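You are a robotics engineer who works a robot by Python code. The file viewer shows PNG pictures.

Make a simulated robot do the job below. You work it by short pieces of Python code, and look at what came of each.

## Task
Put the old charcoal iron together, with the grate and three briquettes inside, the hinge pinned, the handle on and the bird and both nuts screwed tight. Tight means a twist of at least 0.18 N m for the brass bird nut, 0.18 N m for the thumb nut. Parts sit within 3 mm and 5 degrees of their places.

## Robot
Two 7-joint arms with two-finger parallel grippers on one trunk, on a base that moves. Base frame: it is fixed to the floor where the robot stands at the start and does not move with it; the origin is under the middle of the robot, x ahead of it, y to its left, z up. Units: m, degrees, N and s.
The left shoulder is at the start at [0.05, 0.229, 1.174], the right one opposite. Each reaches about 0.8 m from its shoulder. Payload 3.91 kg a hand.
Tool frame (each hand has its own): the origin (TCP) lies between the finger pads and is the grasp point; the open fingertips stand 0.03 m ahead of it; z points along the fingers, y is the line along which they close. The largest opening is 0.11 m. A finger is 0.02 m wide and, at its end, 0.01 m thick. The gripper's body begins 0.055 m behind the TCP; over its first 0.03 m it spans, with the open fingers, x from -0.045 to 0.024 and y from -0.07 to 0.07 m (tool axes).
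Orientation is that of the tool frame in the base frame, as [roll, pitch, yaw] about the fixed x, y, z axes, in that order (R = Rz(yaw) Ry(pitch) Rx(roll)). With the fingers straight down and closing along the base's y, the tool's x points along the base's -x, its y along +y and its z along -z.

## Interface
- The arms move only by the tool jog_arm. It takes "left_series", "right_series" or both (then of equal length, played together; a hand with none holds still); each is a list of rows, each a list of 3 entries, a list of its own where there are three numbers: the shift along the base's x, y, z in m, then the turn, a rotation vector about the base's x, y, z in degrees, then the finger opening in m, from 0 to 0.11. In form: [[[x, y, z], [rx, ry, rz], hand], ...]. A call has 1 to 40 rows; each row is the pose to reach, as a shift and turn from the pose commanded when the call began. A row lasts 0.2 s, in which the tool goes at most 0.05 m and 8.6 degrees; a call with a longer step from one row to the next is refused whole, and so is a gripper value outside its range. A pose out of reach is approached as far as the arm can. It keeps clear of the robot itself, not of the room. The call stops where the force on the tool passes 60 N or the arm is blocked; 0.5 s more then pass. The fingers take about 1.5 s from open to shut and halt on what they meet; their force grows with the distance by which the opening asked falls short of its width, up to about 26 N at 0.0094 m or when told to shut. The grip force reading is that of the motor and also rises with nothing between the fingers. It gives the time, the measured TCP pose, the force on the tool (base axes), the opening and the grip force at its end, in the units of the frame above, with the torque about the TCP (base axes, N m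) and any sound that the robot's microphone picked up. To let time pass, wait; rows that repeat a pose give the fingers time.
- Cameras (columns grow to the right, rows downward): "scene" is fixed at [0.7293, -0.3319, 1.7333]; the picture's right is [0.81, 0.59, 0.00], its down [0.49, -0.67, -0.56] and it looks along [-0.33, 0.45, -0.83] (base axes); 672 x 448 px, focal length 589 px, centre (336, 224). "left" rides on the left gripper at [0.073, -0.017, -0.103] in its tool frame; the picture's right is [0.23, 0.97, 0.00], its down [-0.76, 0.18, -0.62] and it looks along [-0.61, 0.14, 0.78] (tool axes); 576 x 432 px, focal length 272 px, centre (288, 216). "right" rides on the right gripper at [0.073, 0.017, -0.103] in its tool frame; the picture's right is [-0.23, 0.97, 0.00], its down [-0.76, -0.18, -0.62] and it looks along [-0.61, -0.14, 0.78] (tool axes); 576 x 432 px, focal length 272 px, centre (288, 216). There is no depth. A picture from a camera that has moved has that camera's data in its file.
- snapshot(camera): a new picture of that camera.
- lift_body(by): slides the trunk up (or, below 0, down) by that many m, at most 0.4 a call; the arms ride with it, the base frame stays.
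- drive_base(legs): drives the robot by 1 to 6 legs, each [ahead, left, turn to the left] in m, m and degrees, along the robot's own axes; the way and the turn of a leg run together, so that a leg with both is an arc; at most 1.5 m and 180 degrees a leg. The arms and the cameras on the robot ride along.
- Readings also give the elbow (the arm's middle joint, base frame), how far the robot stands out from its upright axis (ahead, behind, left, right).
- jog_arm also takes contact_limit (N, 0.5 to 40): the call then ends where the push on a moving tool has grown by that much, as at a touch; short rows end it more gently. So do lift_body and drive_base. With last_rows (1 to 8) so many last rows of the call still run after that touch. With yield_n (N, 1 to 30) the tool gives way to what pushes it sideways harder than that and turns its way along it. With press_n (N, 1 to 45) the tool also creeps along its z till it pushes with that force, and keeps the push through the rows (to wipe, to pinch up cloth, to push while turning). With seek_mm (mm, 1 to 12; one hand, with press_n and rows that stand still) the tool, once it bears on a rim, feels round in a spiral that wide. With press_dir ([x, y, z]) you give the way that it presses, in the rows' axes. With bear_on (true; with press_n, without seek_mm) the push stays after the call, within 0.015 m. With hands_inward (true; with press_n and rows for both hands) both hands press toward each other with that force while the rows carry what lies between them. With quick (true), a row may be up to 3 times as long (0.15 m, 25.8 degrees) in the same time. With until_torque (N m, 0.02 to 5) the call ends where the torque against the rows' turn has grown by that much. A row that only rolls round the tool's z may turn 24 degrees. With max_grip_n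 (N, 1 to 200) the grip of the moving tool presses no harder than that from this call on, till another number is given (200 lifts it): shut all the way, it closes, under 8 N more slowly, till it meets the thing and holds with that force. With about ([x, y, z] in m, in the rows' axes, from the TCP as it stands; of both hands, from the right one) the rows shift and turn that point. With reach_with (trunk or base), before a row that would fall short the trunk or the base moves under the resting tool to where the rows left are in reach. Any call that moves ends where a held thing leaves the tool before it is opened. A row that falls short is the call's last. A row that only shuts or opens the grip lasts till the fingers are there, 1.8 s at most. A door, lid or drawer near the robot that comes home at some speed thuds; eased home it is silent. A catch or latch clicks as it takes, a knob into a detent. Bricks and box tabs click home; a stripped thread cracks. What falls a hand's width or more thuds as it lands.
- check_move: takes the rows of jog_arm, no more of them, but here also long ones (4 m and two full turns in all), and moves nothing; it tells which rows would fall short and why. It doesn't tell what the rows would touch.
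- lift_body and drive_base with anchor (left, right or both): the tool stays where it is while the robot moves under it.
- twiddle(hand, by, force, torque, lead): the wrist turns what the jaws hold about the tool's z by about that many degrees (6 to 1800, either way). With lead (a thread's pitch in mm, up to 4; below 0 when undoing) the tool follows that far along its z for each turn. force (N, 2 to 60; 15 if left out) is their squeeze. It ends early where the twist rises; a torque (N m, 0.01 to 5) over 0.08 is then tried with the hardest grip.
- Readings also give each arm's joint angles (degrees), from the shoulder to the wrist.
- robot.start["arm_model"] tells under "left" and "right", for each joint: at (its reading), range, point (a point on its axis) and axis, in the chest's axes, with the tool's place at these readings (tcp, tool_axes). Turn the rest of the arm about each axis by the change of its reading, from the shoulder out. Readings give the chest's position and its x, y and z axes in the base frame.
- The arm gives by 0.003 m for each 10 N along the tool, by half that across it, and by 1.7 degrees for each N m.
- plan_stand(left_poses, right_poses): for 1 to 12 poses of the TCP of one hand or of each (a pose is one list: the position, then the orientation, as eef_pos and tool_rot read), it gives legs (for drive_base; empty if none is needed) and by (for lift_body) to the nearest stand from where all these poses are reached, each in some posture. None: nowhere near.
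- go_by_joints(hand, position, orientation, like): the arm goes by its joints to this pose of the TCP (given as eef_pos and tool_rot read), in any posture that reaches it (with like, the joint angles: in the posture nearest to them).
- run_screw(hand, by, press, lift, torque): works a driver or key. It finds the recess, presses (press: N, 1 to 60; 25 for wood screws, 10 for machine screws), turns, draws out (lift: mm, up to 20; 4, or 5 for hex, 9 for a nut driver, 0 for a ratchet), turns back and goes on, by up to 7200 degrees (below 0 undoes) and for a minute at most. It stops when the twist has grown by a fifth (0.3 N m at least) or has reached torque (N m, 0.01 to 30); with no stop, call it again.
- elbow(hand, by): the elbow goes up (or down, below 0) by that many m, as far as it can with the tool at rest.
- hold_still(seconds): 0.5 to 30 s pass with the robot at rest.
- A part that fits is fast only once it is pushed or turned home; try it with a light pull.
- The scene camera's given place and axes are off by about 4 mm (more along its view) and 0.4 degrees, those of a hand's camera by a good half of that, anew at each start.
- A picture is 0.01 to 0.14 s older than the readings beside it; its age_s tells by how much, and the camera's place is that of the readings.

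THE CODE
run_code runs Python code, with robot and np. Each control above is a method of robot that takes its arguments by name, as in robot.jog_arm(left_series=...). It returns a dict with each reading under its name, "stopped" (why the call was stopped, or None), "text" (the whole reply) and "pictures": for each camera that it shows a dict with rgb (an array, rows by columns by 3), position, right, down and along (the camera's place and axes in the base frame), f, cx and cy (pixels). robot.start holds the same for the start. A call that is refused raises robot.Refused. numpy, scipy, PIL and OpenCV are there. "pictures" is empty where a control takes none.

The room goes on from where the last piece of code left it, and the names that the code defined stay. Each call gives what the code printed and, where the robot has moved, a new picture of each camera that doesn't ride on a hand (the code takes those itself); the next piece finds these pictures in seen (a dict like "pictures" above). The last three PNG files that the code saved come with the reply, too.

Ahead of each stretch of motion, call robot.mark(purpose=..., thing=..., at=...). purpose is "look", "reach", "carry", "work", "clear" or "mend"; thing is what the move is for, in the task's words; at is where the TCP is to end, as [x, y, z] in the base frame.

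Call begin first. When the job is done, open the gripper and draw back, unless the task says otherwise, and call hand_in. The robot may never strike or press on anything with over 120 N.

Request:
begin()

```text
The code runs in /workdir/runs/start0.
t: 0.0
left_eef_pos: [0.2562, 0.1348, 1.2006]
left_tool_rot: [-179.8, 0.1, 180.0]
left_force: [-0.3, -0.2, 0.2]
left_moment: [-0.01, -0.01, -0.01]
left_finger_gap: 0.1098
left_gripper_force: 0.0
left_joint angles: [147.1, 42.9, -101.5, 125.9, -40.3, 90.1, -101.2]
left_elbow: [0.1843, 0.4273, 1.3732]
right_eef_pos: [0.3963, -0.1282, 1.1418]
right_tool_rot: [179.9, 0.0, 179.9]
right_force: [0.1, 0.5, -0.2]
right_moment: [0.02, 0.02, -0.03]
right_finger_gap: 0.1099
right_gripper_force: 0.1
right_joint angles: [100.2, 36.0, -72.5, 107.3, -74.3, 109.5, -104.5]
right_elbow: [0.3086, -0.3956, 1.2288]
trunk travel left (down, up): [-0.394, 0.109]
robot x, y, heading: [0.0002, -0.0062, -0.1]
stands out: [0.441, 0.295, 0.489, 0.461]
chest position: [0.0006, -0.0001, 1.174]
chest axes: [[1.0, 0.0, 0.0], [0.0, 1.0, 0.0], [0.0, 0.0, 1.0]]
at 0 s; pictures: scene
```

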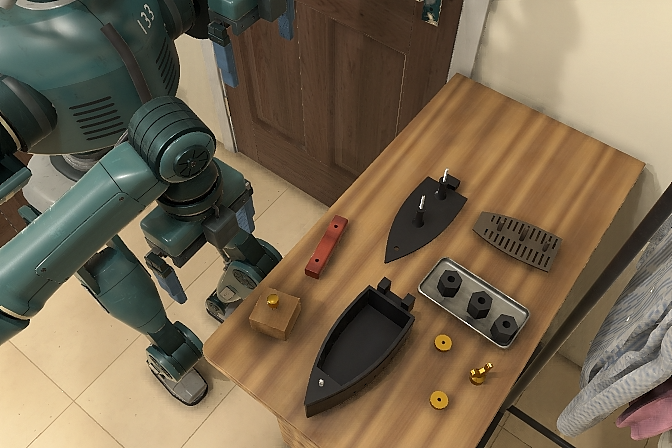

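```python
from PIL import Image
import cv2
print(robot.start.keys())
print(robot.start['text'])
print(robot.start['arm_model'])
S=robot.snapshot(camera='scene'); P=S['pictures']['scene']
print({k:v for k,v in P.items() if k!='rgb'})
im=Image.fromarray(P['rgb'])
im.crop((230,150,600,440)).resize((1480,1160),Image.LANCZOS).save('a.png')
for c in ['left','right']:
    p=robot.snapshot(camera=c)['pictures'][c]
    Image.fromarray(p['rgb']).resize((1152,864),Image.LANCZOS).save(c+'.png')
```

```text
dict_keys(['stopped', 'text', 't', 'left_eef_pos', 'left_tool_rot', 'left_force', 'left_moment', 'left_finger_gap', 'left_gripper_force', 'left_joint angles', 'left_elbow', 'right_eef_pos', 'right_tool_rot', 'right_force', 'right_moment', 'right_finger_gap', 'right_gripper_force', 'right_joint angles', 'right_elbow', 'trunk travel left (down, up)', 'robot x, y, heading', 'stands out', 'chest position', 'chest axes', 'pictures', 'arm_model'])
t: 0.0
left_eef_pos: [0.2562, 0.1348, 1.2006]
left_tool_rot: [-179.8, 0.1, 180.0]
left_force: [-0.3, -0.2, 0.2]
left_moment: [-0.01, -0.01, -0.01]
left_finger_gap: 0.1098
left_gripper_force: 0.0
left_joint angles: [147.1, 42.9, -101.5, 125.9, -40.3, 90.1, -101.2]
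left_elbow: [0.1843, 0.4273, 1.3732]
right_eef_pos: [0.3963, -0.1282, 1.1418]
right_tool_rot: [179.9, 0.0, 179.9]
right_force: [0.1, 0.5, -0.2]
right_moment: [0.02, 0.02, -0.03]
right_finger_gap: 0.1099
right_gripper_force: 0.1
right_joint angles: [100.2, 36.0, -72.5, 107.3, -74.3, 109.5, -104.5]
right_elbow: [0.3086, -0.3956, 1.2288]
trunk travel left (down, up): [-0.394, 0.109]
robot x, y, heading: [0.0002, -0.0062, -0.1]
stands out: [0.441, 0.295, 0.489, 0.461]
chest position: [0.0006, -0.0001, 1.174]
chest axes: [[1.0, 0.0, 0.0], [0.0, 1.0, 0.0], [0.0, 0.0, 1.0]]
{'left': {'at': [147.07, 42.93, -101.54, 125.87, -40.32, 90.14, -101.21], 'range': [[-66.0, 170.0], [-23.0, 147.0], [-147.0, 147.0], [2.0, 144.0], [-164.0, 164.0], [-115.0, 115.0], [-172.0, 172.0]], 'point': [[0.05, 0.1646, 0.0], [0.05, 0.229, 0.0], [0.087, 0.2923, 0.0572], [0.184, 0.4258, 0.1996], [0.2156, 0.3343, 0.2153], [0.2557, 0.1343, 0.2165], [0.2557, 0.1341, 0.1615]], 'axis': [[0.0, -1.0, 0.0], [-0.8394, 0.0, 0.5436], [-0.398, -0.6811, -0.6146], [0.7484, 0.1464, -0.6469], [-0.1967, 0.9804, -0.0056], [0.9805, 0.1967, 0.0002], [-0.0009, 0.0031, 1.0]], 'slides': [False, False, False, False, False, False, False], 'tcp': [0.2558, 0.1337, 0.0265], 'tool_axes': [[-1.0, -0.0023, -0.0009], [-0.0023, 1.0, -0.0031], [0.0009, -0.0031, -1.0]]}, 'right': {'at': [100.23, 35.97, -72.49, 107.34, -74.26, 109.49, -104.48], 'range': [[-66.0, 170.0], [-23.0, 147.0], [-147.0, 147.0], [2.0, 144.0], [-164.0, 164.0], [-115.0, 115.0], [-172.0, 172.0]], 'point': [[0.05, -0.1646, 0.0], [0.05, -0.229, 0.0], [0.1241, -0.2836, 0.0134], [0.3069, -0.3957, 0.0524], [0.3479, -0.3147, 0.0897], [0.3964, -0.1287, 0.158], [0.3964, -0.1287, 0.103]], 'axis': [[0.0, -1.0, 0.0], [0.1775, 0.0, -0.9841], [0.7964, -0.5874, 0.1437], [-0.3432, -0.2435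, 0.9072], [0.2379, 0.9118, 0.3347], [-0.9677, 0.2523, 0.0007], [-0.0004, 0.0013, -1.0]], 'slides': [False, False, False, False, False, False, False], 'tcp': [0.3963, -0.1285, -0.032], 'tool_axes': [[-1.0, 0.0023, 0.0004], [0.0023, 1.0, 0.0013], [-0.0004, 0.0013, -1.0]]}}
{'position': array([ 0.7293, -0.3319,  1.7333]), 'right': array([0.8101, 0.5863, 0.    ]), 'down': array([ 0.4864, -0.6721, -0.5583]), 'along': array([-0.3273,  0.4523, -0.8296]), 'f': 589.4, 'cx': 336.0, 'cy': 224.0, 'age_s': 0.036}
at 0 s; pictures: a.png, left.png, right.png
```

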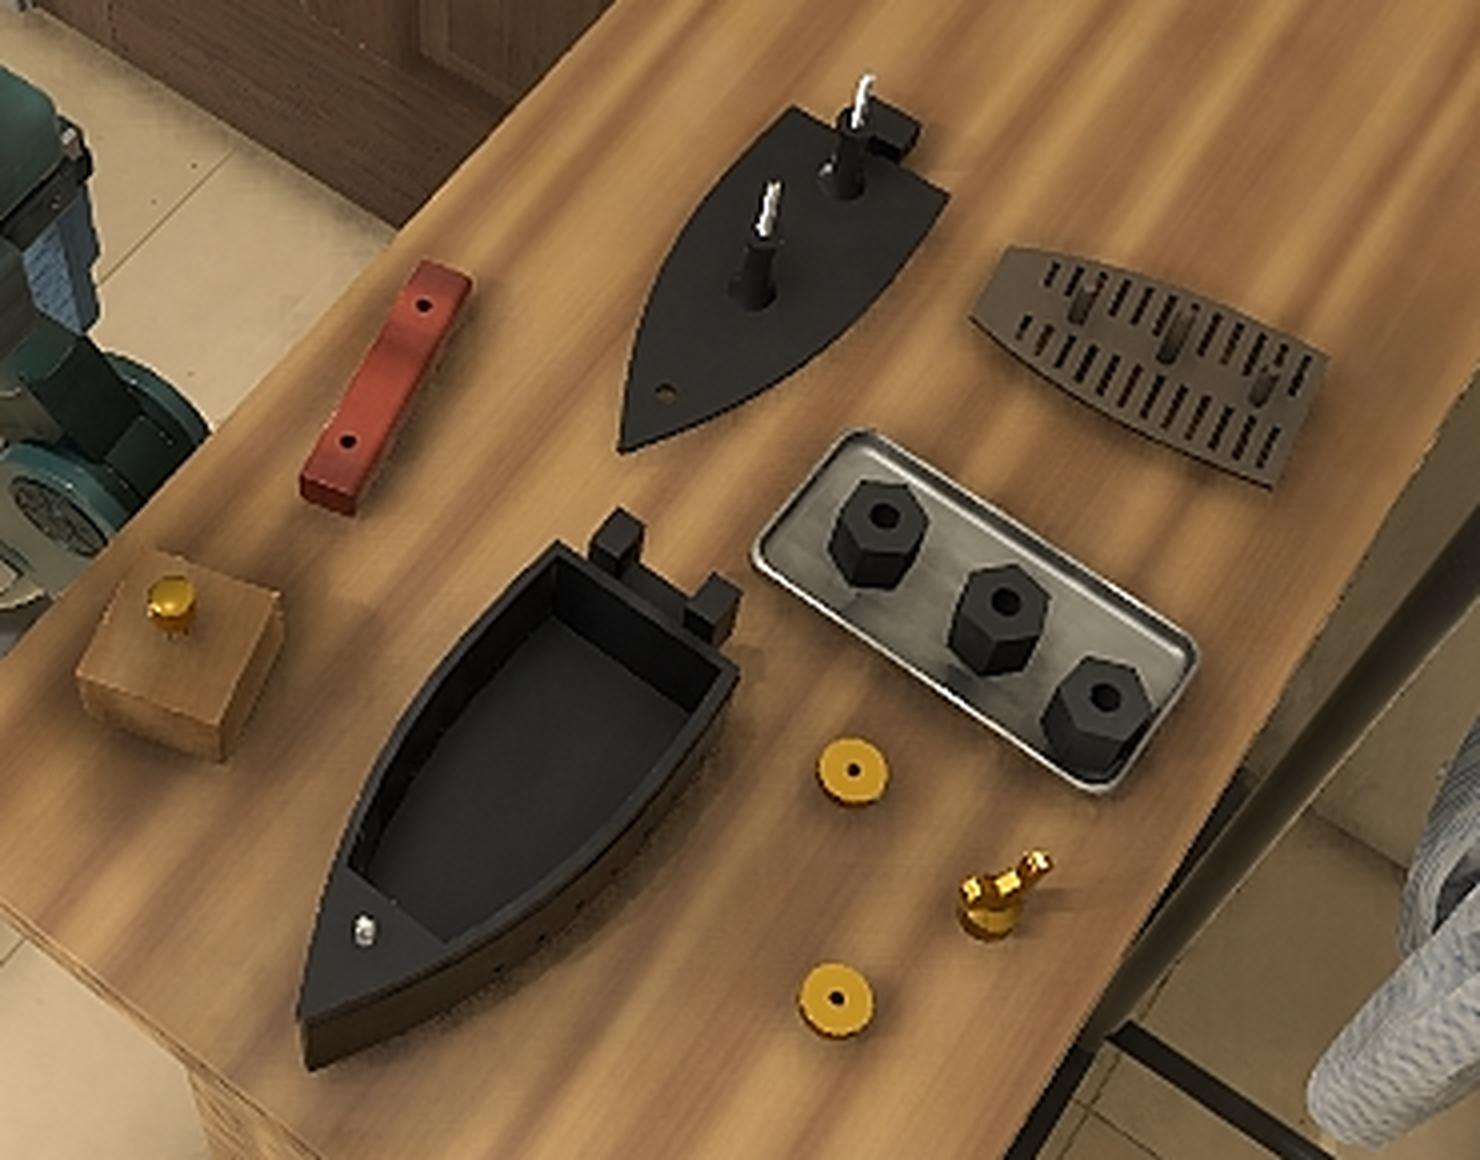

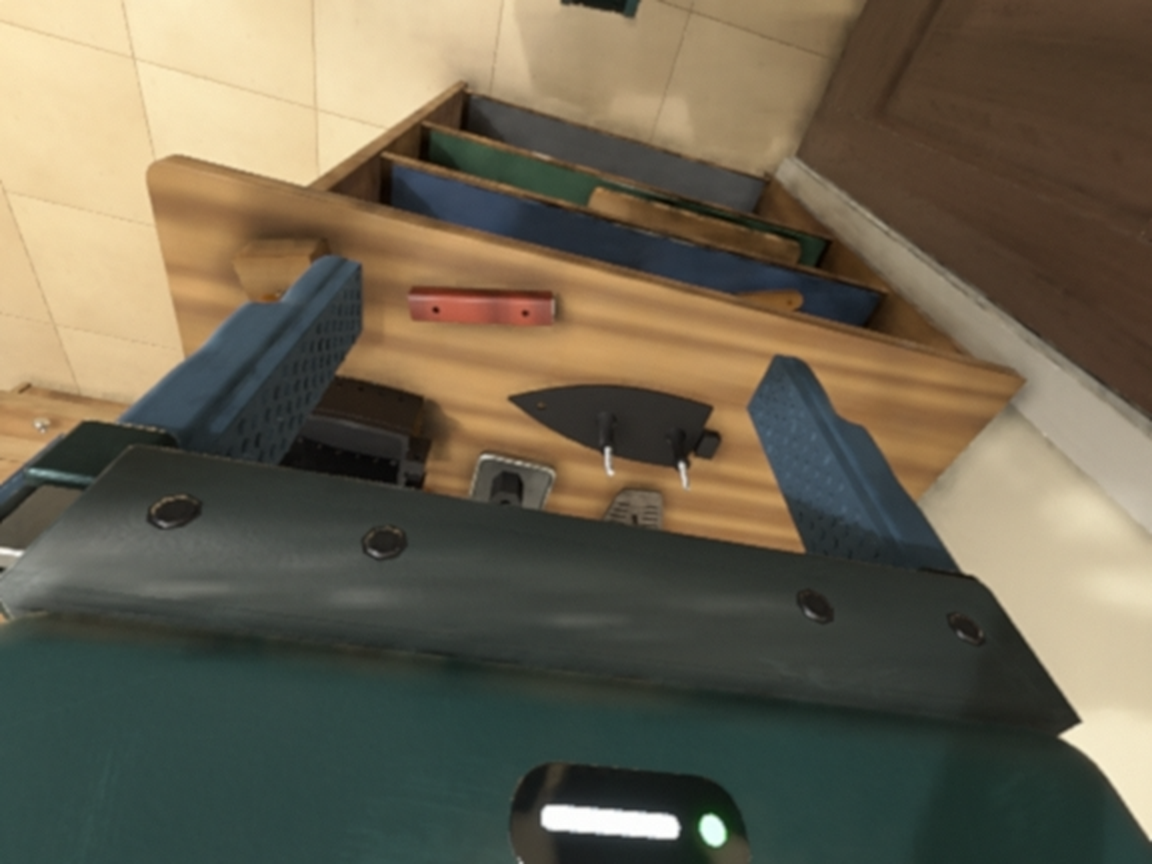

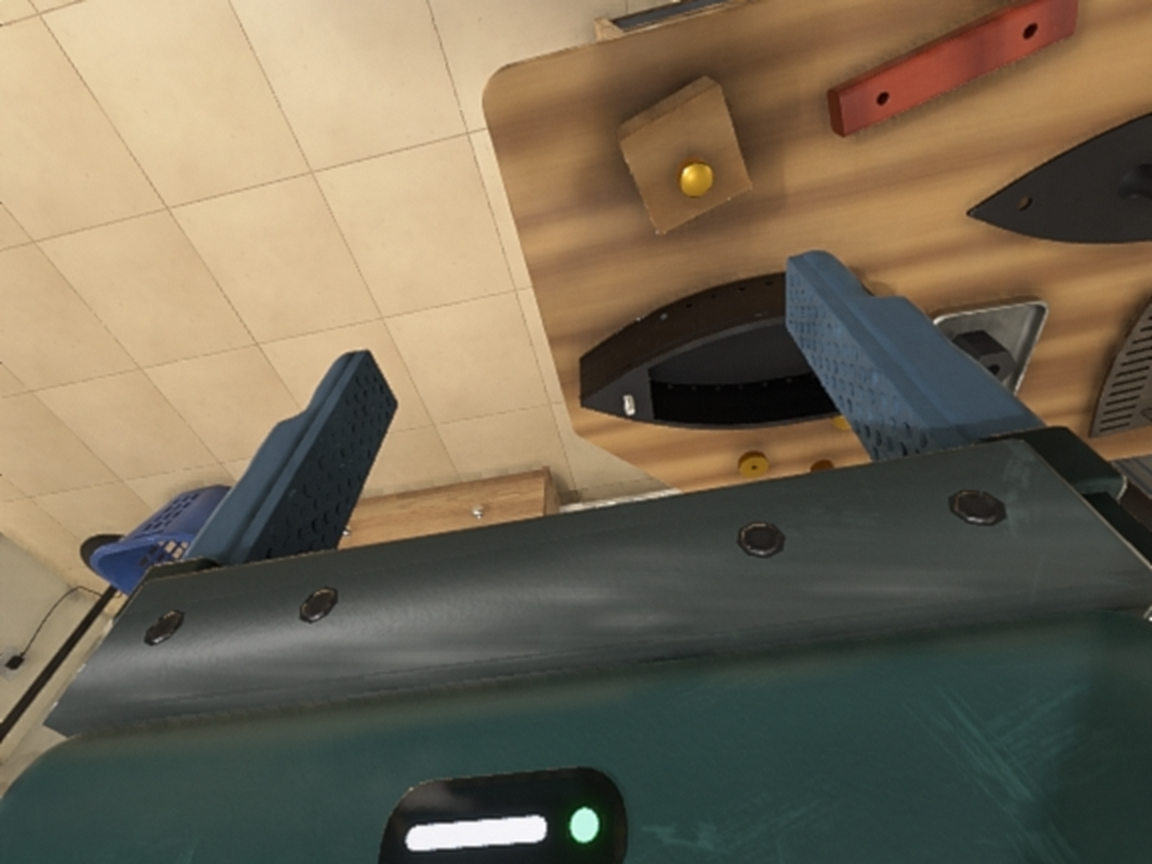

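```python
from scipy.spatial.transform import Rotation as Rot
np.set_printoptions(precision=4,suppress=True,linewidth=160)
def snap(c): return robot.snapshot(camera=c)['pictures'][c]
PS0=snap('scene');PL0=snap('left');PR0=snap('right')
def ray(P,u,v):
    d=np.array(P['along'])+np.array(P['right'])*(u-P['cx'])/P['f']+np.array(P['down'])*(v-P['cy'])/P['f']
    return np.array(P['position']),d/np.linalg.norm(d)
def onz(P,u,v,z):
    o,d=ray(P,u,v);return o+d*(z-o[2])/d[2]
def proj(P,X):
    d=np.array(X)-P['position'];z=d@P['along']
    return np.stack([P['cx']+P['f']*(d@P['right'])/z,P['cy']+P['f']*(d@P['down'])/z],-1)
def tri(obs):
    A=np.zeros((3,3));b=np.zeros(3)
    for P,u,v in obs:
        o,d=ray(P,u,v);M=np.eye(3)-np.outer(d,d);A+=M;b+=M@o
    X=np.linalg.solve(A,b)
    return X,[np.round(proj(P,X)-[u,v],1) for P,u,v in obs]
def crop(P,box,s,name,gamma=1.0,grid=0):
    a=P['rgb'] if isinstance(P,dict) else P
    a=(255*(a/255.)**gamma).astype(np.uint8)
    im=Image.fromarray(a).crop(box).resize((int((box[2]-box[0])*s),int((box[3]-box[1])*s)),Image.BICUBIC)
    if grid:
        from PIL import ImageDraw
        d=ImageDraw.Draw(im)
        for u in range(-(-box[0]//grid)*grid,box[2],grid):
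            d.line([((u-box[0])*s,0),((u-box[0])*s,10)],fill=(255,255,0));d.text(((u-box[0])*s+2,10),str(u),fill=(255,255,0))
        for v in range(-(-box[1]//grid)*grid,box[3],grid):
            d.line([(0,(v-box[1])*s),(10,(v-box[1])*s)],fill=(255,255,0));d.text((12,(v-box[1])*s),str(v),fill=(255,255,0))
    im.save(name);return im
sc=lambda x,y:(PS0,230+x/4,150+y/4)
rr=lambda x,y:(PR0,x/2,y/2)
ll=lambda x,y:(PL0,x/2,y/2)
pts={'hh1':[sc(347,441),rr(882,98),ll(436,310)],'hh2':[sc(424,305),rr(1030,31),ll(525,313)],
'lidtip':[sc(621,453),rr(969,213),ll(510,399)],'lidhole':[sc(666,393),rr(1025,203),ll(541,406)],
'pin':[sc(171,596),rr(696,179)],'stud':[sc(365,922),rr(630,412)],'nose':[sc(299,1018),rr(581,405)],'nosebot':[sc(309,1070),rr(581,358)],
'nut2':[sc(836,998),rr(754,467)],'st1':[sc(773,184),ll(611,473)],'st2':[sc(868,76),ll(686,486)],
'tabcorner':[(PS0,456,73),ll(1026,379)]}
for k,o in pts.items(): print(k,*tri(o))
crop(PS0,(290,265,430,425),8,'a.png',0.55,10)
crop(PS0,(370,155,575,280),7,'b.png',0.55,10)
crop(PS0,(410,250,540,420),7,'c.png',0.7,10)
```

```text
hh1 [0.4084 0.0501 0.8828] [array([-2.3,  0.9]), array([1.3, 2.2]), array([1.4, 0.1])]
hh2 [0.3943 0.1238 0.8824] [array([-2.4,  1.1]), array([0.9, 2.6]), array([1.7, 0.4])]
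lidtip [0.4989 0.1248 0.8606] [array([-1.7,  0.7]), array([0.5, 2.3]), array([ 1.1, -0.4])]
lidhole [0.4988 0.1575 0.8643] [array([-2.5,  1.3]), array([0.4, 2.3]), array([1.8, 0.3])]
pin [ 0.4132 -0.0626  0.9267] [array([-1.5,  1.2]), array([2.6, 0.3])]
stud [ 0.5512 -0.124   0.9391] [array([-1.5,  1.2]), array([1.9, 0.3])]
nose [ 0.5492 -0.1591  0.9221] [array([-1.2,  0.8]), array([1.3, 0.2])]
nosebot [ 0.5491 -0.1583  0.8563] [array([-1.3,  0.9]), array([1.4, 0.3])]
nut2 [ 0.6935 -0.0261  0.8678] [array([-0.9,  1.2]), array([1.3, 0.2])]
st1 [0.5022 0.2256 0.9439] [array([-1.4,  1.3]), array([1.3, 1.2])]
st2 [0.5049 0.2996 0.9414] [array([-1.7,  2. ]), array([1.8, 1.6])]
tabcorner [0.3644 0.6113 0.8574] [array([-0.8,  1.7]), array([2.1, 1.1])]
at 0 s; pictures: a.png, b.png, c.png
```

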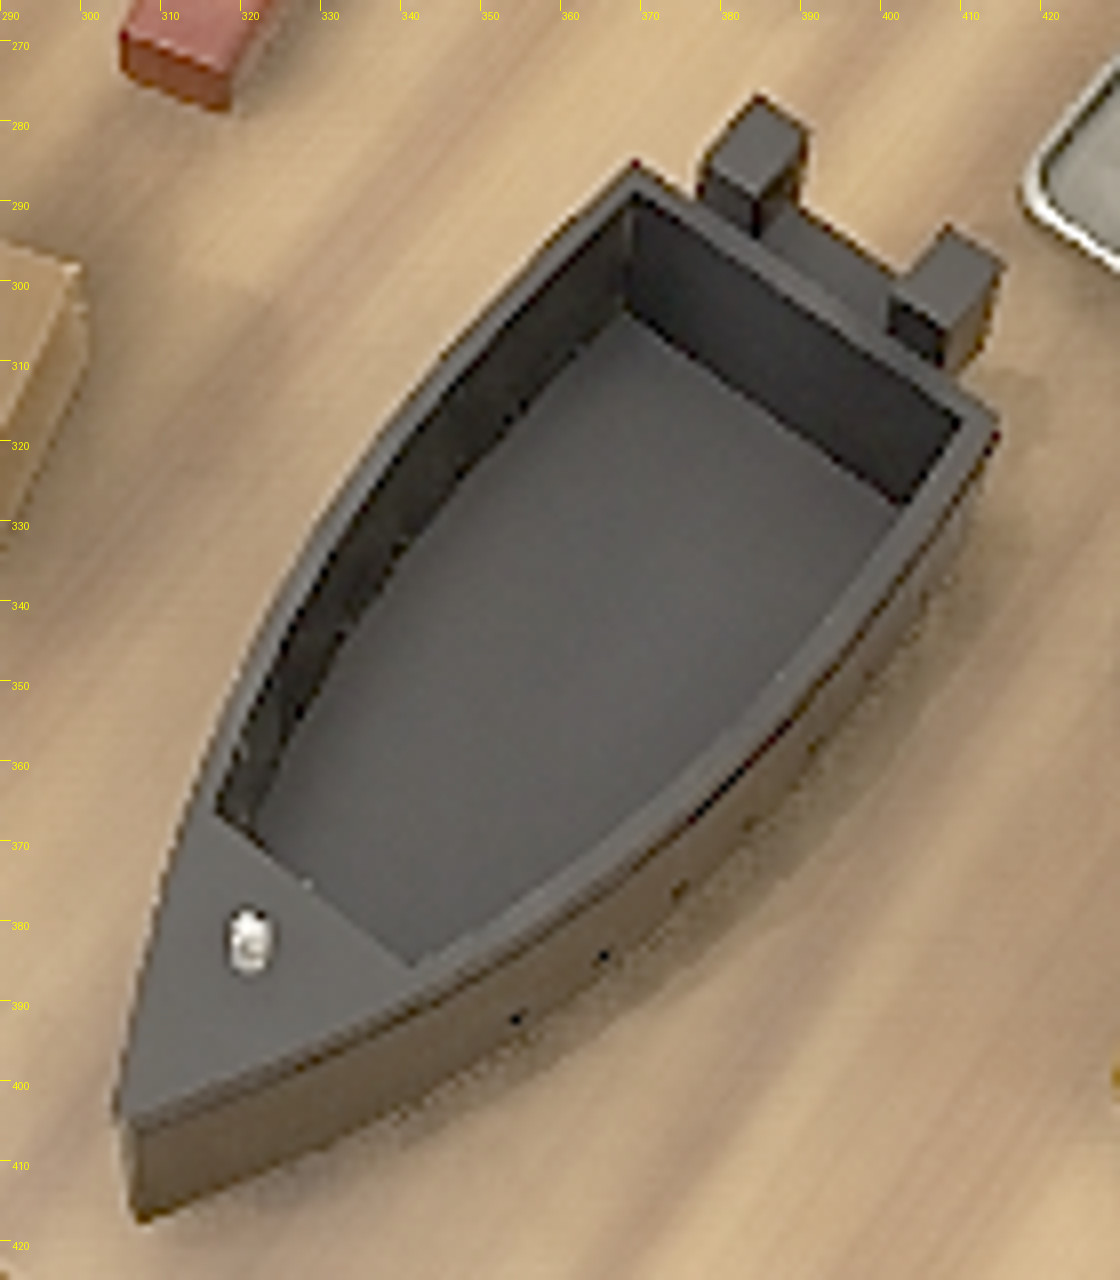

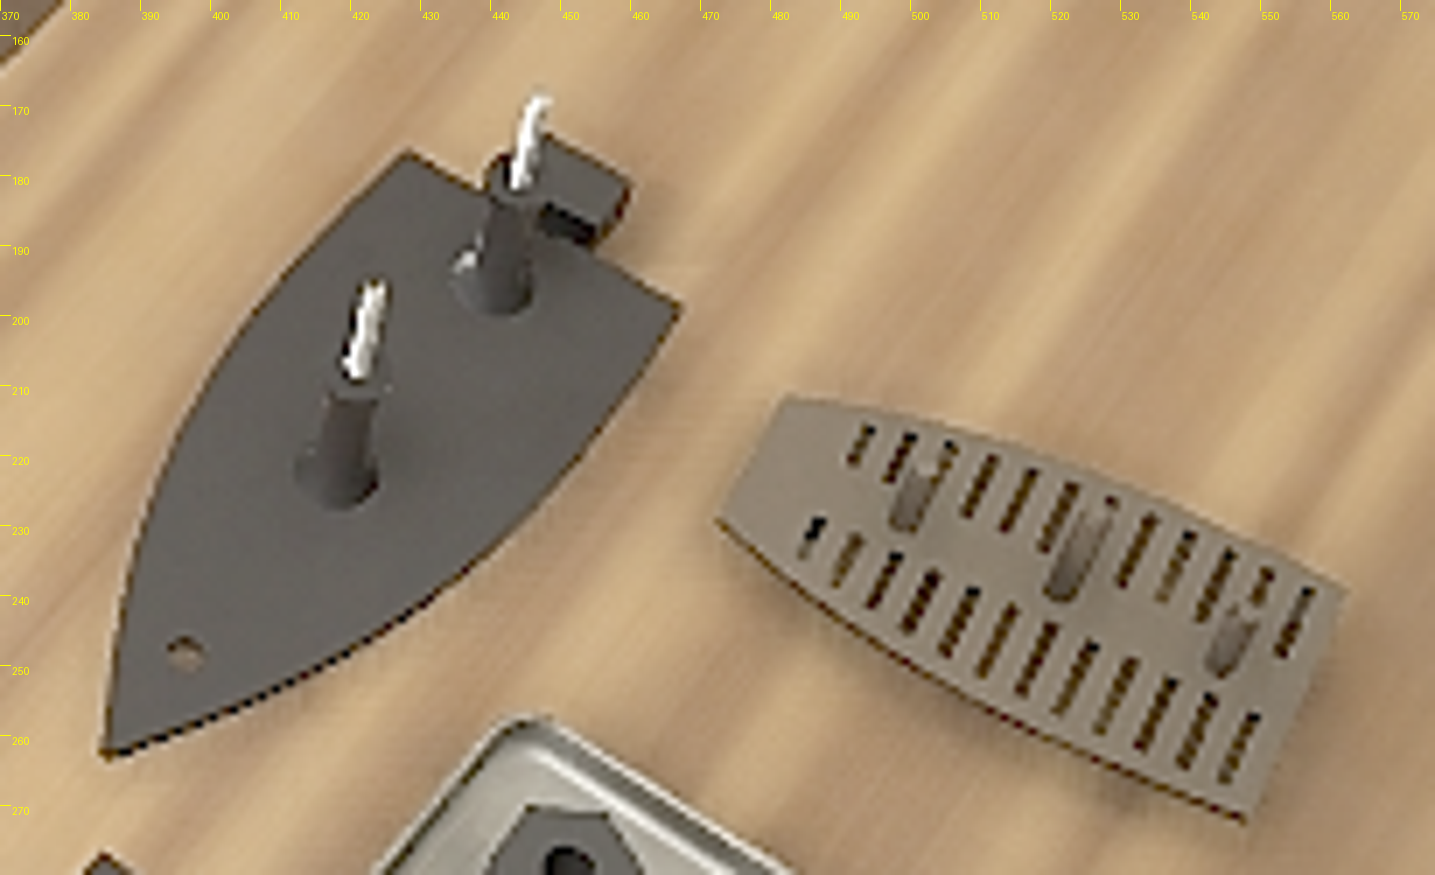

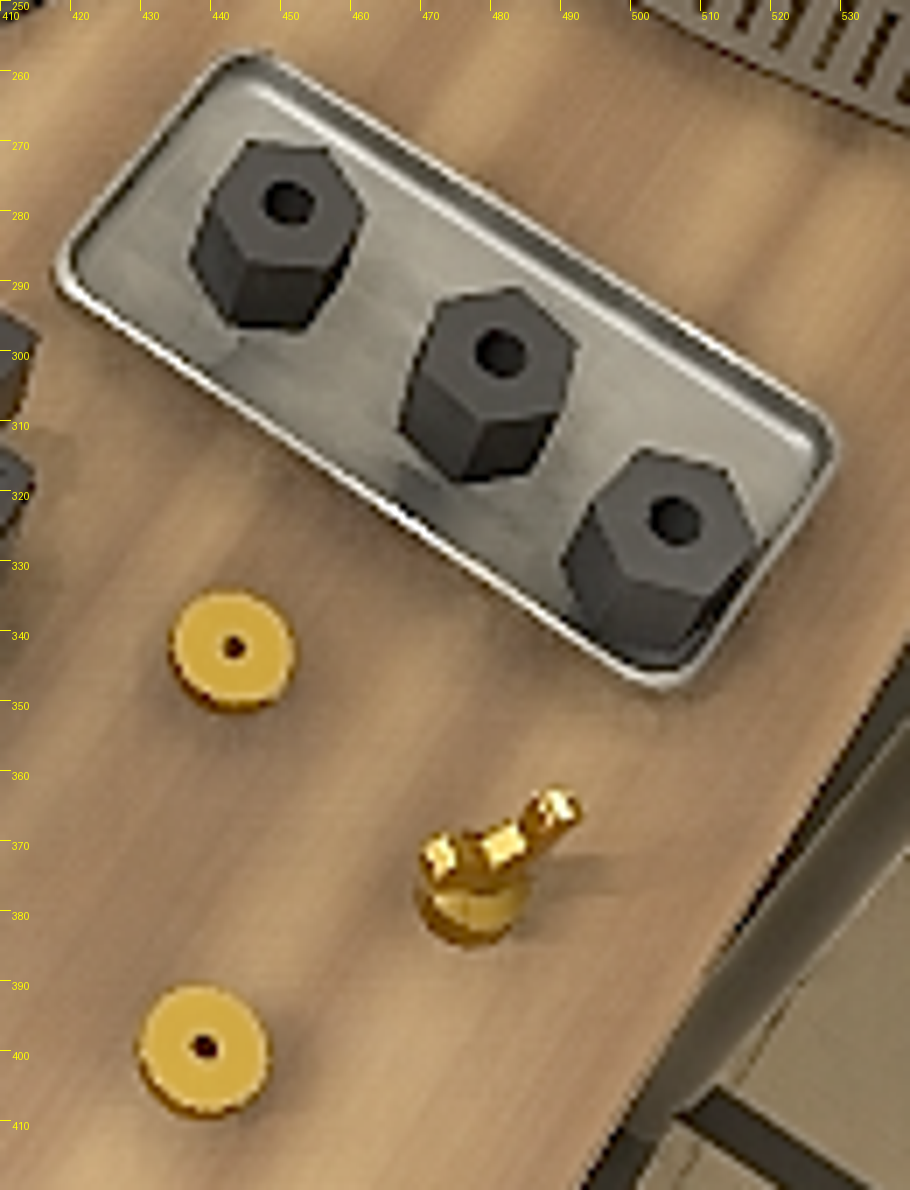

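```python
def avg(c,n=8):
    ps=[snap(c) for i in range(n)];P=dict(ps[-1]);P['rgb']=np.mean([p['rgb'] for p in ps],0);return P
PS0=avg('scene');PL0=avg('left');PR0=avg('right')
from PIL import ImageDraw
def ortho(P,z,xr,yr,res,name=None,gamma=0.7,step=0.01):
    # image up = +x, image left = +y
    xs=np.arange(xr[1],xr[0],-res);ys=np.arange(yr[1],yr[0],-res)
    X,Y=np.meshgrid(xs,ys,indexing='ij')
    uv=proj(P,np.stack([X,Y,np.full_like(X,z)],-1)).astype(np.float32)-0.5
    a=cv2.remap(P['rgb'].astype(np.float32),uv[...,0],uv[...,1],cv2.INTER_CUBIC)
    im=Image.fromarray((255*(np.clip(a,0,255)/255)**gamma).astype(np.uint8));d=ImageDraw.Draw(im)
    for x in np.arange(np.ceil(xr[0]/step)*step,xr[1],step):
        r=(xr[1]-x)/res;d.line([(0,r),(8,r)],fill=(0,255,255));d.text((10,r-5),'%.3f'%x,fill=(0,255,255))
        for y in np.arange(np.ceil(yr[0]/step)*step,yr[1],step):
            c=(yr[1]-y)/res;d.point([(c,r),(c+1,r),(c,r+1),(c-1,r),(c,r-1)],fill=(0,255,255))
    for y in np.arange(np.ceil(yr[0]/step)*step,yr[1],step):
        c=(yr[1]-y)/res;d.line([(c,0),(c,8)],fill=(0,255,255));d.text((c-12,10),'%.3f'%y,fill=(0,255,255))
    if name: im.save(name)
    return im
ortho(PS0,0.862,(0.33,0.83),(-0.2,0.42),0.0005,'a.png',step=0.02)
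for k,(u,v,z) in {'g_nose1':(482,211.5,.862),'g_nose2':(472,229,.862),'g_t1':(562.5,239,.862),'g_t2':(548,271.7,.862),
'peg1':(499,229.5,.862),'peg2':(521.5,239.5,.862),'peg3':(544.3,250,.862),'b1':(451.4,279,.895),'b2':(481.5,300.4,.895),'b3':(506.4,324.4,.895),
'n1':(443.4,342.4,.868),'n2':(439.3,399.5,.868),'bird':(477.5,378,.868),'c1':(369.4,285,.922),'c2':(415,317.5,.922),'nose':(304.7,404.5,.922)}.items(): print(k,onz(PS0,u,v,z))
crop(PR0,(280,110,576,260),5,'b.png',0.5,10)
crop(PL0,(130,170,380,280),6,'c.png',0.5,10)
```

```text
g_nose1 [0.5834 0.3199 0.862 ]
g_nose2 [0.587  0.2758 0.862 ]
g_t1 [0.7256 0.3501 0.862 ]
g_t2 [0.7327 0.2745 0.862 ]
peg1 [0.6263 0.3029 0.862 ]
peg2 [0.6678 0.3071 0.862 ]
peg3 [0.7094 0.3105 0.862 ]
b1 [0.6121 0.1477 0.895 ]
b2 [0.6696 0.142  0.895 ]
b3 [0.72  0.128 0.895]
n1 [0.654  0.0578 0.868 ]
n2 [ 0.6941 -0.0235  0.868 ]
bird [0.7242 0.0384 0.868 ]
c1 [0.5181 0.0484 0.922 ]
c2 [0.6042 0.043  0.922 ]
nose [ 0.5498 -0.1573  0.922 ]
at 0 s; pictures: a.png, b.png, c.png
```

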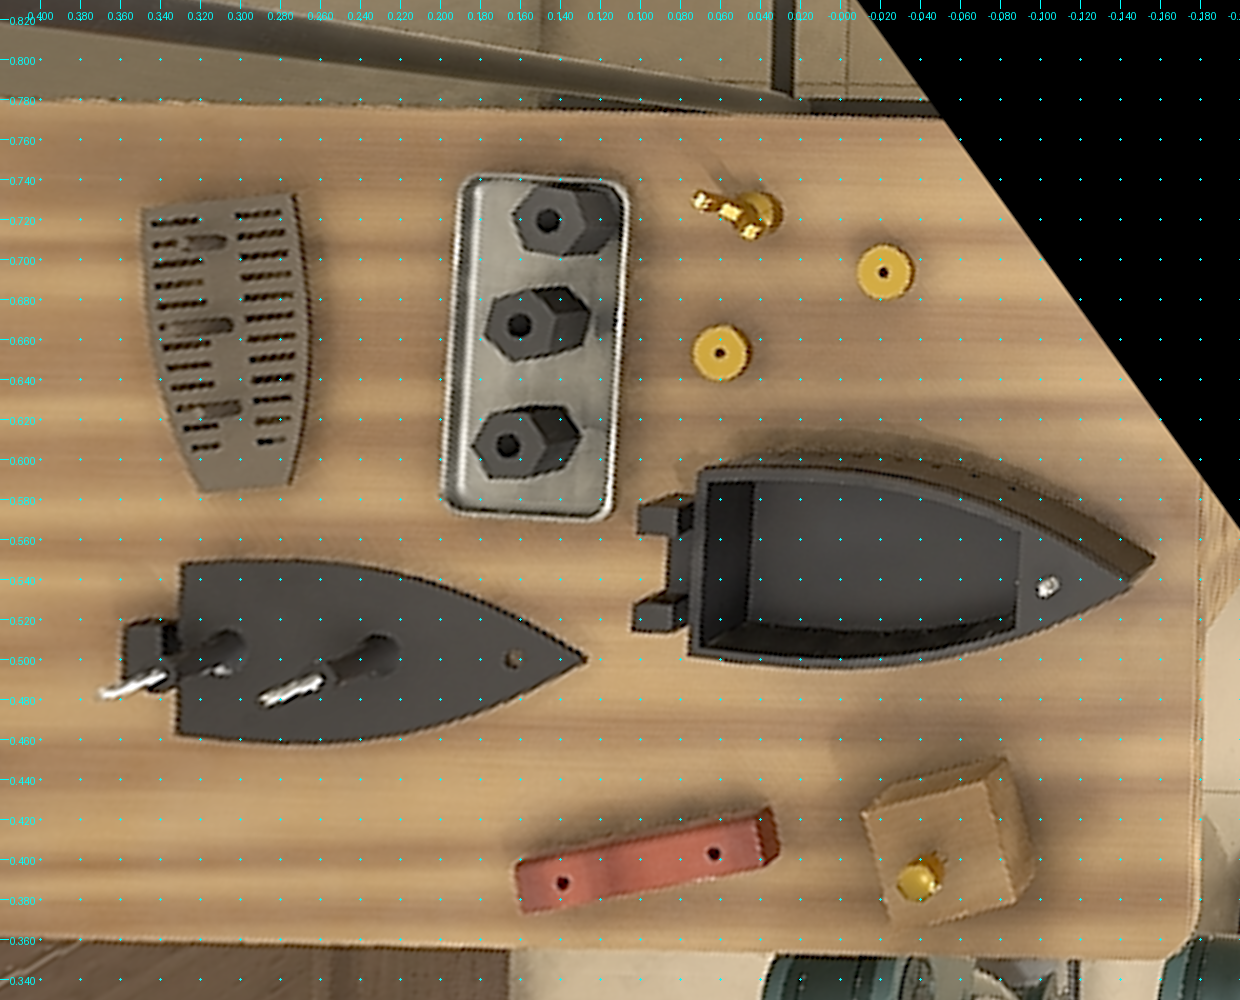

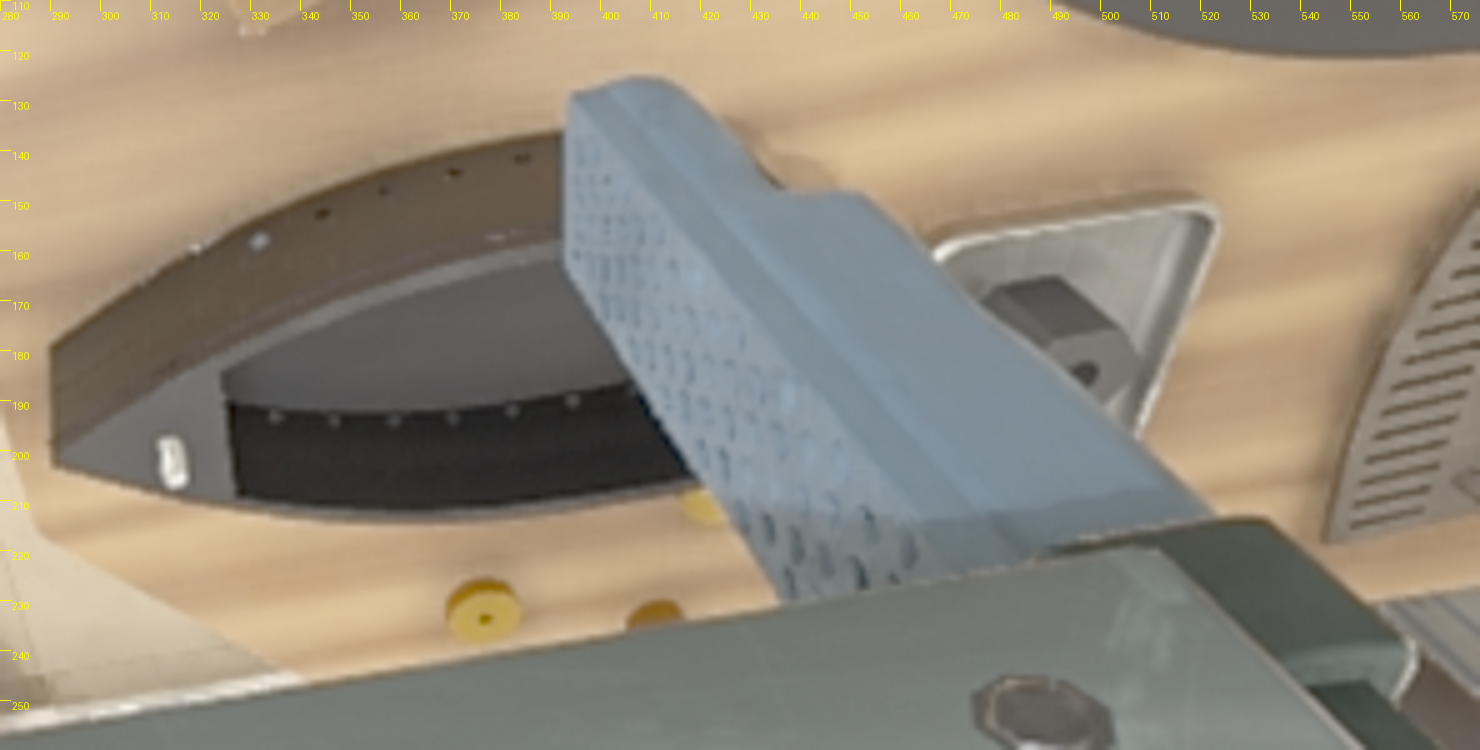

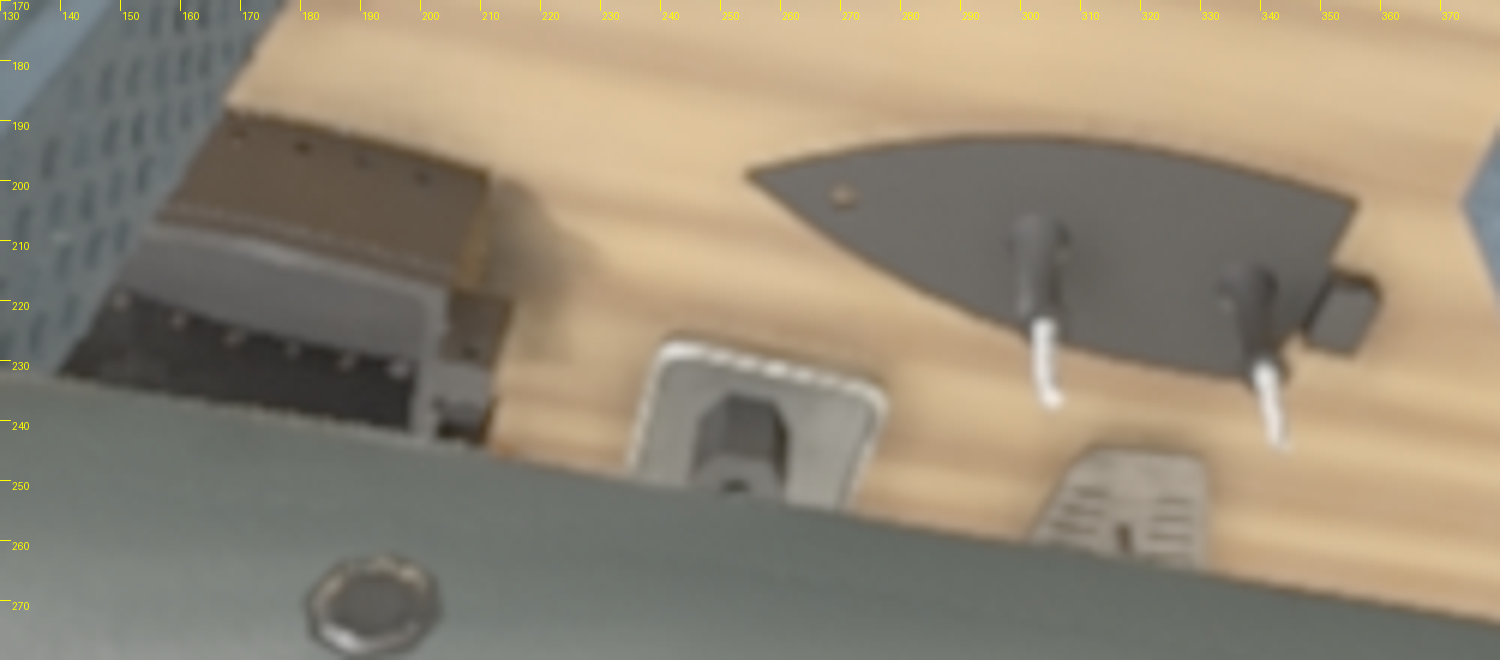

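```python
print(onz(PL0,231,42,0),onz(PL0,387,89,0),onz(PL0,300,5,0.03))
print('foot',onz(PS0,200,403,0.0),onz(PS0,150,365,0.0))
def Rdown(yaw): return Rot.from_euler('xyz',[180,0,180+yaw],degrees=True)
def eul(R): return [float(a) for a in R.as_euler('xyz',degrees=True)]
def pose(p,R): return [float(a) for a in p]+eul(R)
Lp=[pose([0.668,0.307,0.90],Rdown(5)),pose([0.668,0.307,1.0],Rdown(5)),pose([0.558,-0.02,0.91],Rdown(87)),pose([0.72,0.128,0.90],Rdown(0)),pose([0.72,0.128,1.0],Rdown(0)),pose([0.503,0.226,0.92],Rdown(90)),pose([0.40,0.087,0.89],Rdown(90)),pose([0.654,0.058,0.89],Rdown(0))]
Rp=[pose([0.724,0.038,0.9],Rdown(0)),pose([0.724,0.038,1.0],Rdown(0)),pose([0.694,-0.024,0.89],Rdown(0)),pose([0.413,-0.063,0.94],Rdown(0))]
r=robot.plan_stand(left_poses=Lp,right_poses=Rp);print(r['text'])
r=robot.plan_stand(left_poses=Lp);print(r['text'])
crop(PS0,(0,0,336,448),3,'a.png',0.7,20)
```

```text
[ 0.3679 -0.0824  0.    ] [0.3859 0.6132 0.    ] [0.1886 0.1588 0.03  ]
foot [ 0.0935 -0.136   0.    ] [-0.1104 -0.1403  0.    ]
legs: None
by: None
legs: [[0.0, 0.15, 0.0], [0.0, 0.0, -60.0]]
by: 0.0
at 0 s; pictures: scene, a.png
```

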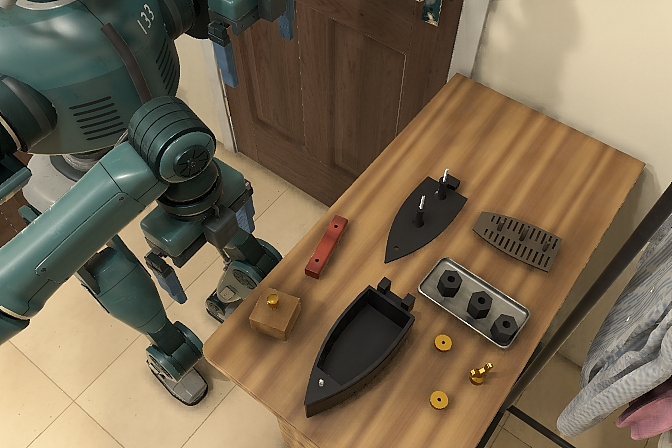

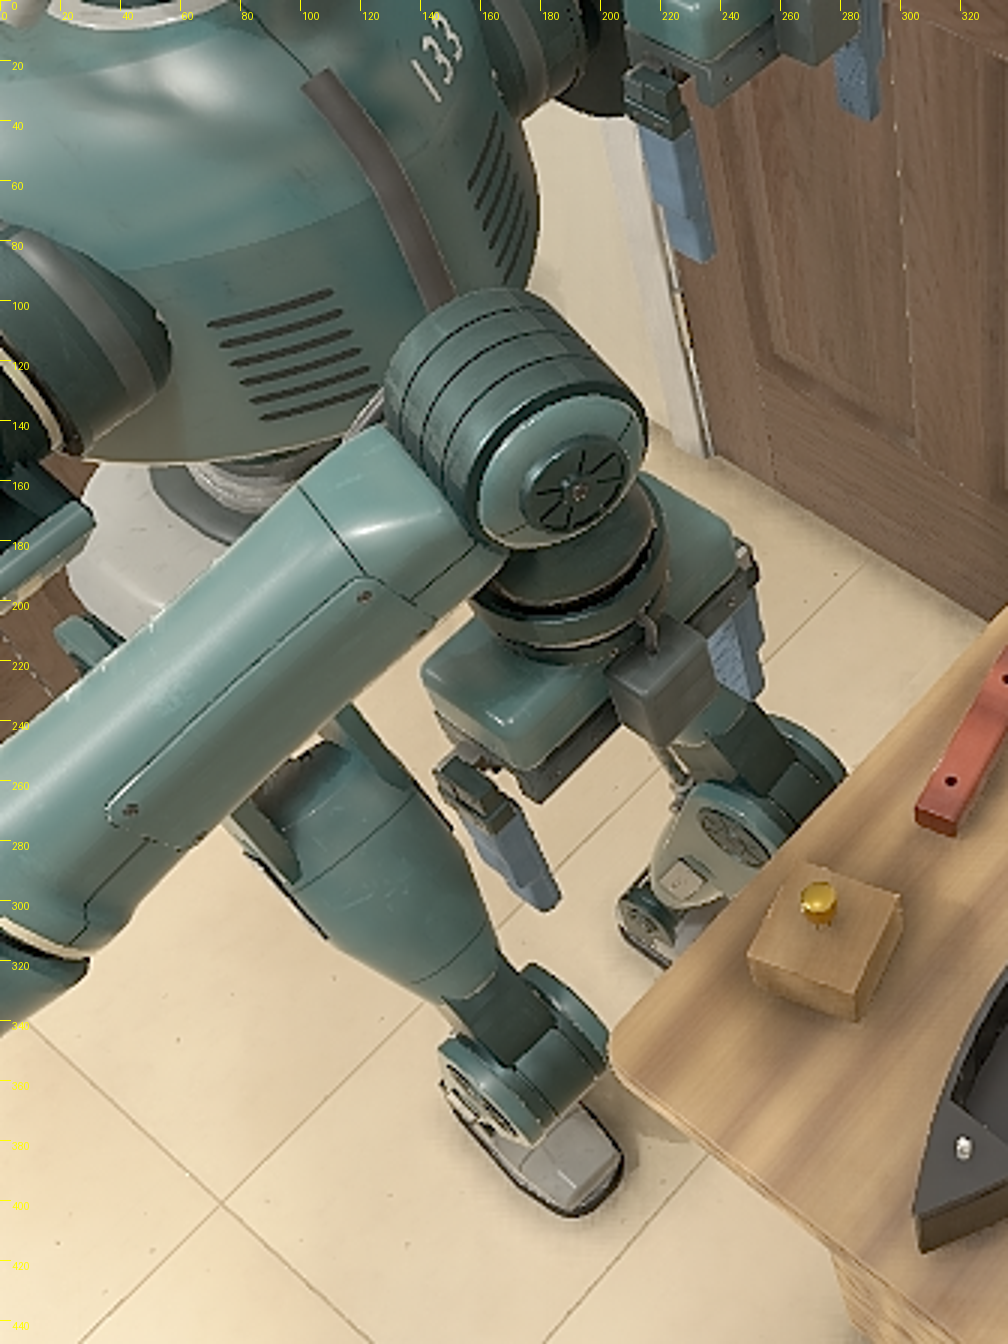

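```python
from scipy.optimize import least_squares
AM=robot.start['arm_model']
def fk(h,q,full=False):
    m=AM[h];R=np.eye(3);t=np.zeros(3);pts=[]
    for i in range(7):
        a=np.array(m['axis'][i]);a=a/np.linalg.norm(a);p=np.array(m['point'][i])
        pts.append(R@p+t)
        Ri=Rot.from_rotvec(a*np.radians(q[i]-m['at'][i])).as_matrix()
        t=R@(p-Ri@p)+t;R=R@Ri
    T=R@np.array(m['tcp'])+t;A=R@np.array(m['tool_axes']).T
    return (T,A,pts) if full else (T,A)
def ik(h,p,R,chest,q0=None):
    m=AM[h];lo,hi=np.array(m['range']).T
    q0=np.array(m['at'] if q0 is None else q0,float)
    Rm=R.as_matrix()
    def f(q):
        T,A=fk(h,q);return np.r_[(T+chest-p)*1000,Rot.from_matrix(A@Rm.T).as_rotvec()*300,(q-q0)*0.003]
    s=least_squares(f,np.clip(q0,lo+2.1,hi-2.1),bounds=(lo+2,hi-2));return s.x,np.linalg.norm(s.fun[:6])
print(tri([(PL0,300,5),(PS0,274,268)]))
for bx,by,bz in [(0.10,0,1.174),(0.13,0,1.174),(0.13,0.05,1.174),(0.15,0.05,1.22)]:
    print(bx,by,bz)
    for h,L in (('left',Lp),('right',Rp)):
        for p in L:
            q,e=ik(h,np.array(p[:3]),Rot.from_euler('xyz',p[3:],degrees=True),np.array([bx,by,bz]));print('  ',h,np.round(p,3),np.round(q),round(e,1))
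for p in Lp: print(robot.plan_stand(left_poses=[p])['text'].replace('\n',' '))
for p in Rp: print(robot.plan_stand(right_poses=[p])['text'].replace('\n',' '))
```

```text
(array([0.1902, 0.1481, 0.4932]), [array([1.4, 2.5]), array([-2.3,  0.6])])
0.1 0 1.174
   left [   0.668    0.307    0.9    180.       0.    -175.   ] [  99.   37. -126.   67.  -70.   66. -151.] 0.0
   left [   0.668    0.307    1.     180.       0.    -175.   ] [ 110.   38. -123.   69.  -68.   77. -151.] 0.0
   left [  0.558  -0.02    0.91  180.      0.    -93.   ] [ 112.   -4. -135.   83.  -54.   51.  -28.] 0.0
   left [  0.72    0.128   0.9   180.      0.    180.   ] [  92.    7. -121.   41.  -64.   72. -151.] 0.0
   left [  0.72    0.128   1.    180.      0.    180.   ] [ 102.    9. -119.   45.  -62.   81. -150.] 0.0
   left [   0.503    0.226    0.92  -180.       0.     -90.   ] [ 114.   47. -133.  116.  -85.   61.  -29.] 0.0
   left [   0.4      0.087    0.89  -180.       0.     -90.   ] [  99.   28. -119.  128. -100.   66.   11.] 0.0
   left [  0.654   0.058   0.89  180.      0.    180.   ] [  97.    8. -123.   63.  -68.   65. -131.] 0.0
   right [  0.724   0.038   0.9   180.      0.    180.   ] [  82.  -21.  -90.    8.  -94.   80. -151.] 23.1
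   right [  0.724   0.038   1.    180.      0.    180.   ] [  92.  -21.  -90.    8.  -90.   90. -151.] 18.5
   right [  0.694  -0.024   0.89  180.      0.    180.   ] [  81.   -1.  -91.   39.  -95.   82. -140.] 0.0
   right [  0.413  -0.063   0.94  180.      0.    180.   ] [  79.   29.  -88.  126. -100.   93.  -84.] 0.0
0.13 0 1.174
   left [   0.668    0.307    0.9    180.       0.    -175.   ] [ 103.   41. -128.   77.  -73.   64. -146.] 0.0
   left [   0.668    0.307    1.     180.       0.    -175.   ] [ 113.   43. -125.   80.  -70.   76. -147.] 0.0
   left [  0.558  -0.02    0.91  180.      0.    -93.   ] [ 117.   -6. -138.   90.  -52.   46.  -25.] 0.0
   left [  0.72    0.128   0.9   180.      0.    180.   ] [  96.   13. -122.   57.  -67.   68. -143.] 0.0
   left [  0.72    0.128   1.    180.      0.    180.   ] [ 106.   15. -119.   59.  -64.   77. -143.] 0.0
   left [   0.503    0.226    0.92  -180.       0.     -90.   ] [ 114.   51. -132.  122.  -89.   63.  -25.] 0.0
   left [   0.4      0.087    0.89  -180.       0.     -90.   ] [  95.   28. -117.  133. -104.   70.   17.] 0.0
   left [  0.654   0.058   0.89  180.      0.    180.   ] [  99.   11. -124.   74.  -71.   63. -124.] 0.0
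   right [  0.724   0.038   0.9   180.      0.    180.   ] [  81.  -21.  -90.   10.  -94.   82. -149.] 0.5
   right [  0.724   0.038   1.    180.      0.    180.   ] [  91.  -15.  -88.   22.  -91.   92. -142.] 0.0
   right [  0.694  -0.024   0.89  180.      0.    180.   ] [  80.    5.  -91.   54.  -97.   83. -130.] 0.0
   right [  0.413  -0.063   0.94  180.      0.    180.   ] [  78.   29.  -88.  131. -101.   94.  -78.] 0.0
0.13 0.05 1.174
   left [   0.668    0.307    0.9    180.       0.    -175.   ] [ 102.   36. -127.   79.  -73.   64. -139.] 0.0
   left [   0.668    0.307    1.     180.       0.    -175.   ] [ 113.   38. -124.   81.  -69.   75. -140.] 0.0
   left [  0.558  -0.02    0.91  180.      0.    -93.   ] [ 115.  -13. -136.   82.  -48.   49.  -25.] 0.0
   left [  0.72    0.128   0.9   180.      0.    180.   ] [  95.    6. -122.   51.  -66.   69. -140.] 0.0
   left [  0.72    0.128   1.    180.      0.    180.   ] [ 105.    8. -119.   54.  -62.   78. -140.] 0.0
   left [   0.503    0.226    0.92  -180.       0.     -90.   ] [ 112.   41. -130.  121.  -87.   61.  -16.] 0.0
   left [   0.4      0.087    0.89  -180.       0.     -90.   ] [  97.   16. -116.  127. -100.   67.   21.] 0.0
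   left [  0.654   0.058   0.89  180.      0.    180.   ] [  98.    3. -123.   67.  -68.   64. -123.] 0.0
   right [  0.724   0.038   0.9   180.      0.    180.   ] [  82.   -4.  -91.   37.  -95.   83. -139.] 0.0
   right [  0.724   0.038   1.    180.      0.    180.   ] [  91.   -2.  -88.   41.  -91.   92. -138.] 0.0
   right [  0.694  -0.024   0.89  180.      0.    180.   ] [  80.   14.  -91.   61.  -97.   83. -132.] 0.0
   right [  0.413  -0.063   0.94  180.      0.    180.   ] [  77.   40.  -88.  136. -101.   93.  -84.] 0.0
0.15 0.05 1.22
   left [   0.668    0.307    0.9    180.       0.    -175.   ] [  99.   37. -129.   82.  -77.   58. -136.] 0.0
   left [   0.668    0.307    1.     180.       0.    -175.   ] [ 110.   40. -126.   87.  -73.   69. -136.] 0.0
   left [  0.558  -0.02    0.91  180.      0.    -93.   ] [ 111.  -17. -140.   84.  -50.   42.  -21.] 0.0
   left [  0.72    0.128   0.9   180.      0.    180.   ] [  91.    7. -124.   56.  -68.   64. -137.] 0.0
   left [  0.72    0.128   1.    180.      0.    180.   ] [ 102.   10. -120.   62.  -65.   72. -135.] 0.0
   left [   0.503    0.226    0.92  -180.       0.     -90.   ] [ 101.   44. -126.  123.  -99.   62.  -11.] 0.0
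   left [   0.4      0.087    0.89  -180.       0.     -90.   ] [  83.   18. -114.  126. -112.   73.   24.] 0.0
   left [  0.654   0.058   0.89  180.      0.    180.   ] [  94.    3. -125.   70.  -72.   59. -119.] 0.0
   right [  0.724   0.038   0.9   180.      0.    180.   ] [  77.   -1.  -93.   43.  -97.   79. -135.] 0.0
   right [  0.724   0.038   1.    180.      0.    180.   ] [  86.    3.  -89.   51.  -94.   88. -132.] 0.0
   right [  0.694  -0.024   0.89  180.      0.    180.   ] [  76.   15.  -93.   65. -100.   78. -129.] 0.0
   right [  0.413  -0.063   0.94  180.      0.    180.   ] [  70.   40.  -93.  137. -112.   91.  -82.] 0.0
legs: [[0.0, 0.075, 0.0], [0.0, 0.0, -60.0]] by: 0.0
legs: [[0.0, 0.075, 0.0], [0.0, 0.0, -60.0]] by: 0.0
legs: [[0.0, -0.075, 0.0], [0.0, 0.0, -15.0]] by: 0.0
legs: [[0.0, 0.0, -60.0]] by: -0.1
legs: [[0.0, 0.0, -60.0]] by: 0.0
legs: [] by: 0.0
legs: [] by: 0.0
legs: [[0.075, -0.225, 0.0], [0.0, 0.0, -15.0]] by: 0.0
legs: [[0.0, 0.075, 0.0], [0.0, 0.0, 60.0]] by: -0.1
legs: [[0.0, 0.075, 0.0], [0.0, 0.0, 60.0]] by: 0.0
legs: [[0.0, 0.0, 60.0]] by: 0.0
legs: [] by: 0.0
at 0 s; pictures: scene
```

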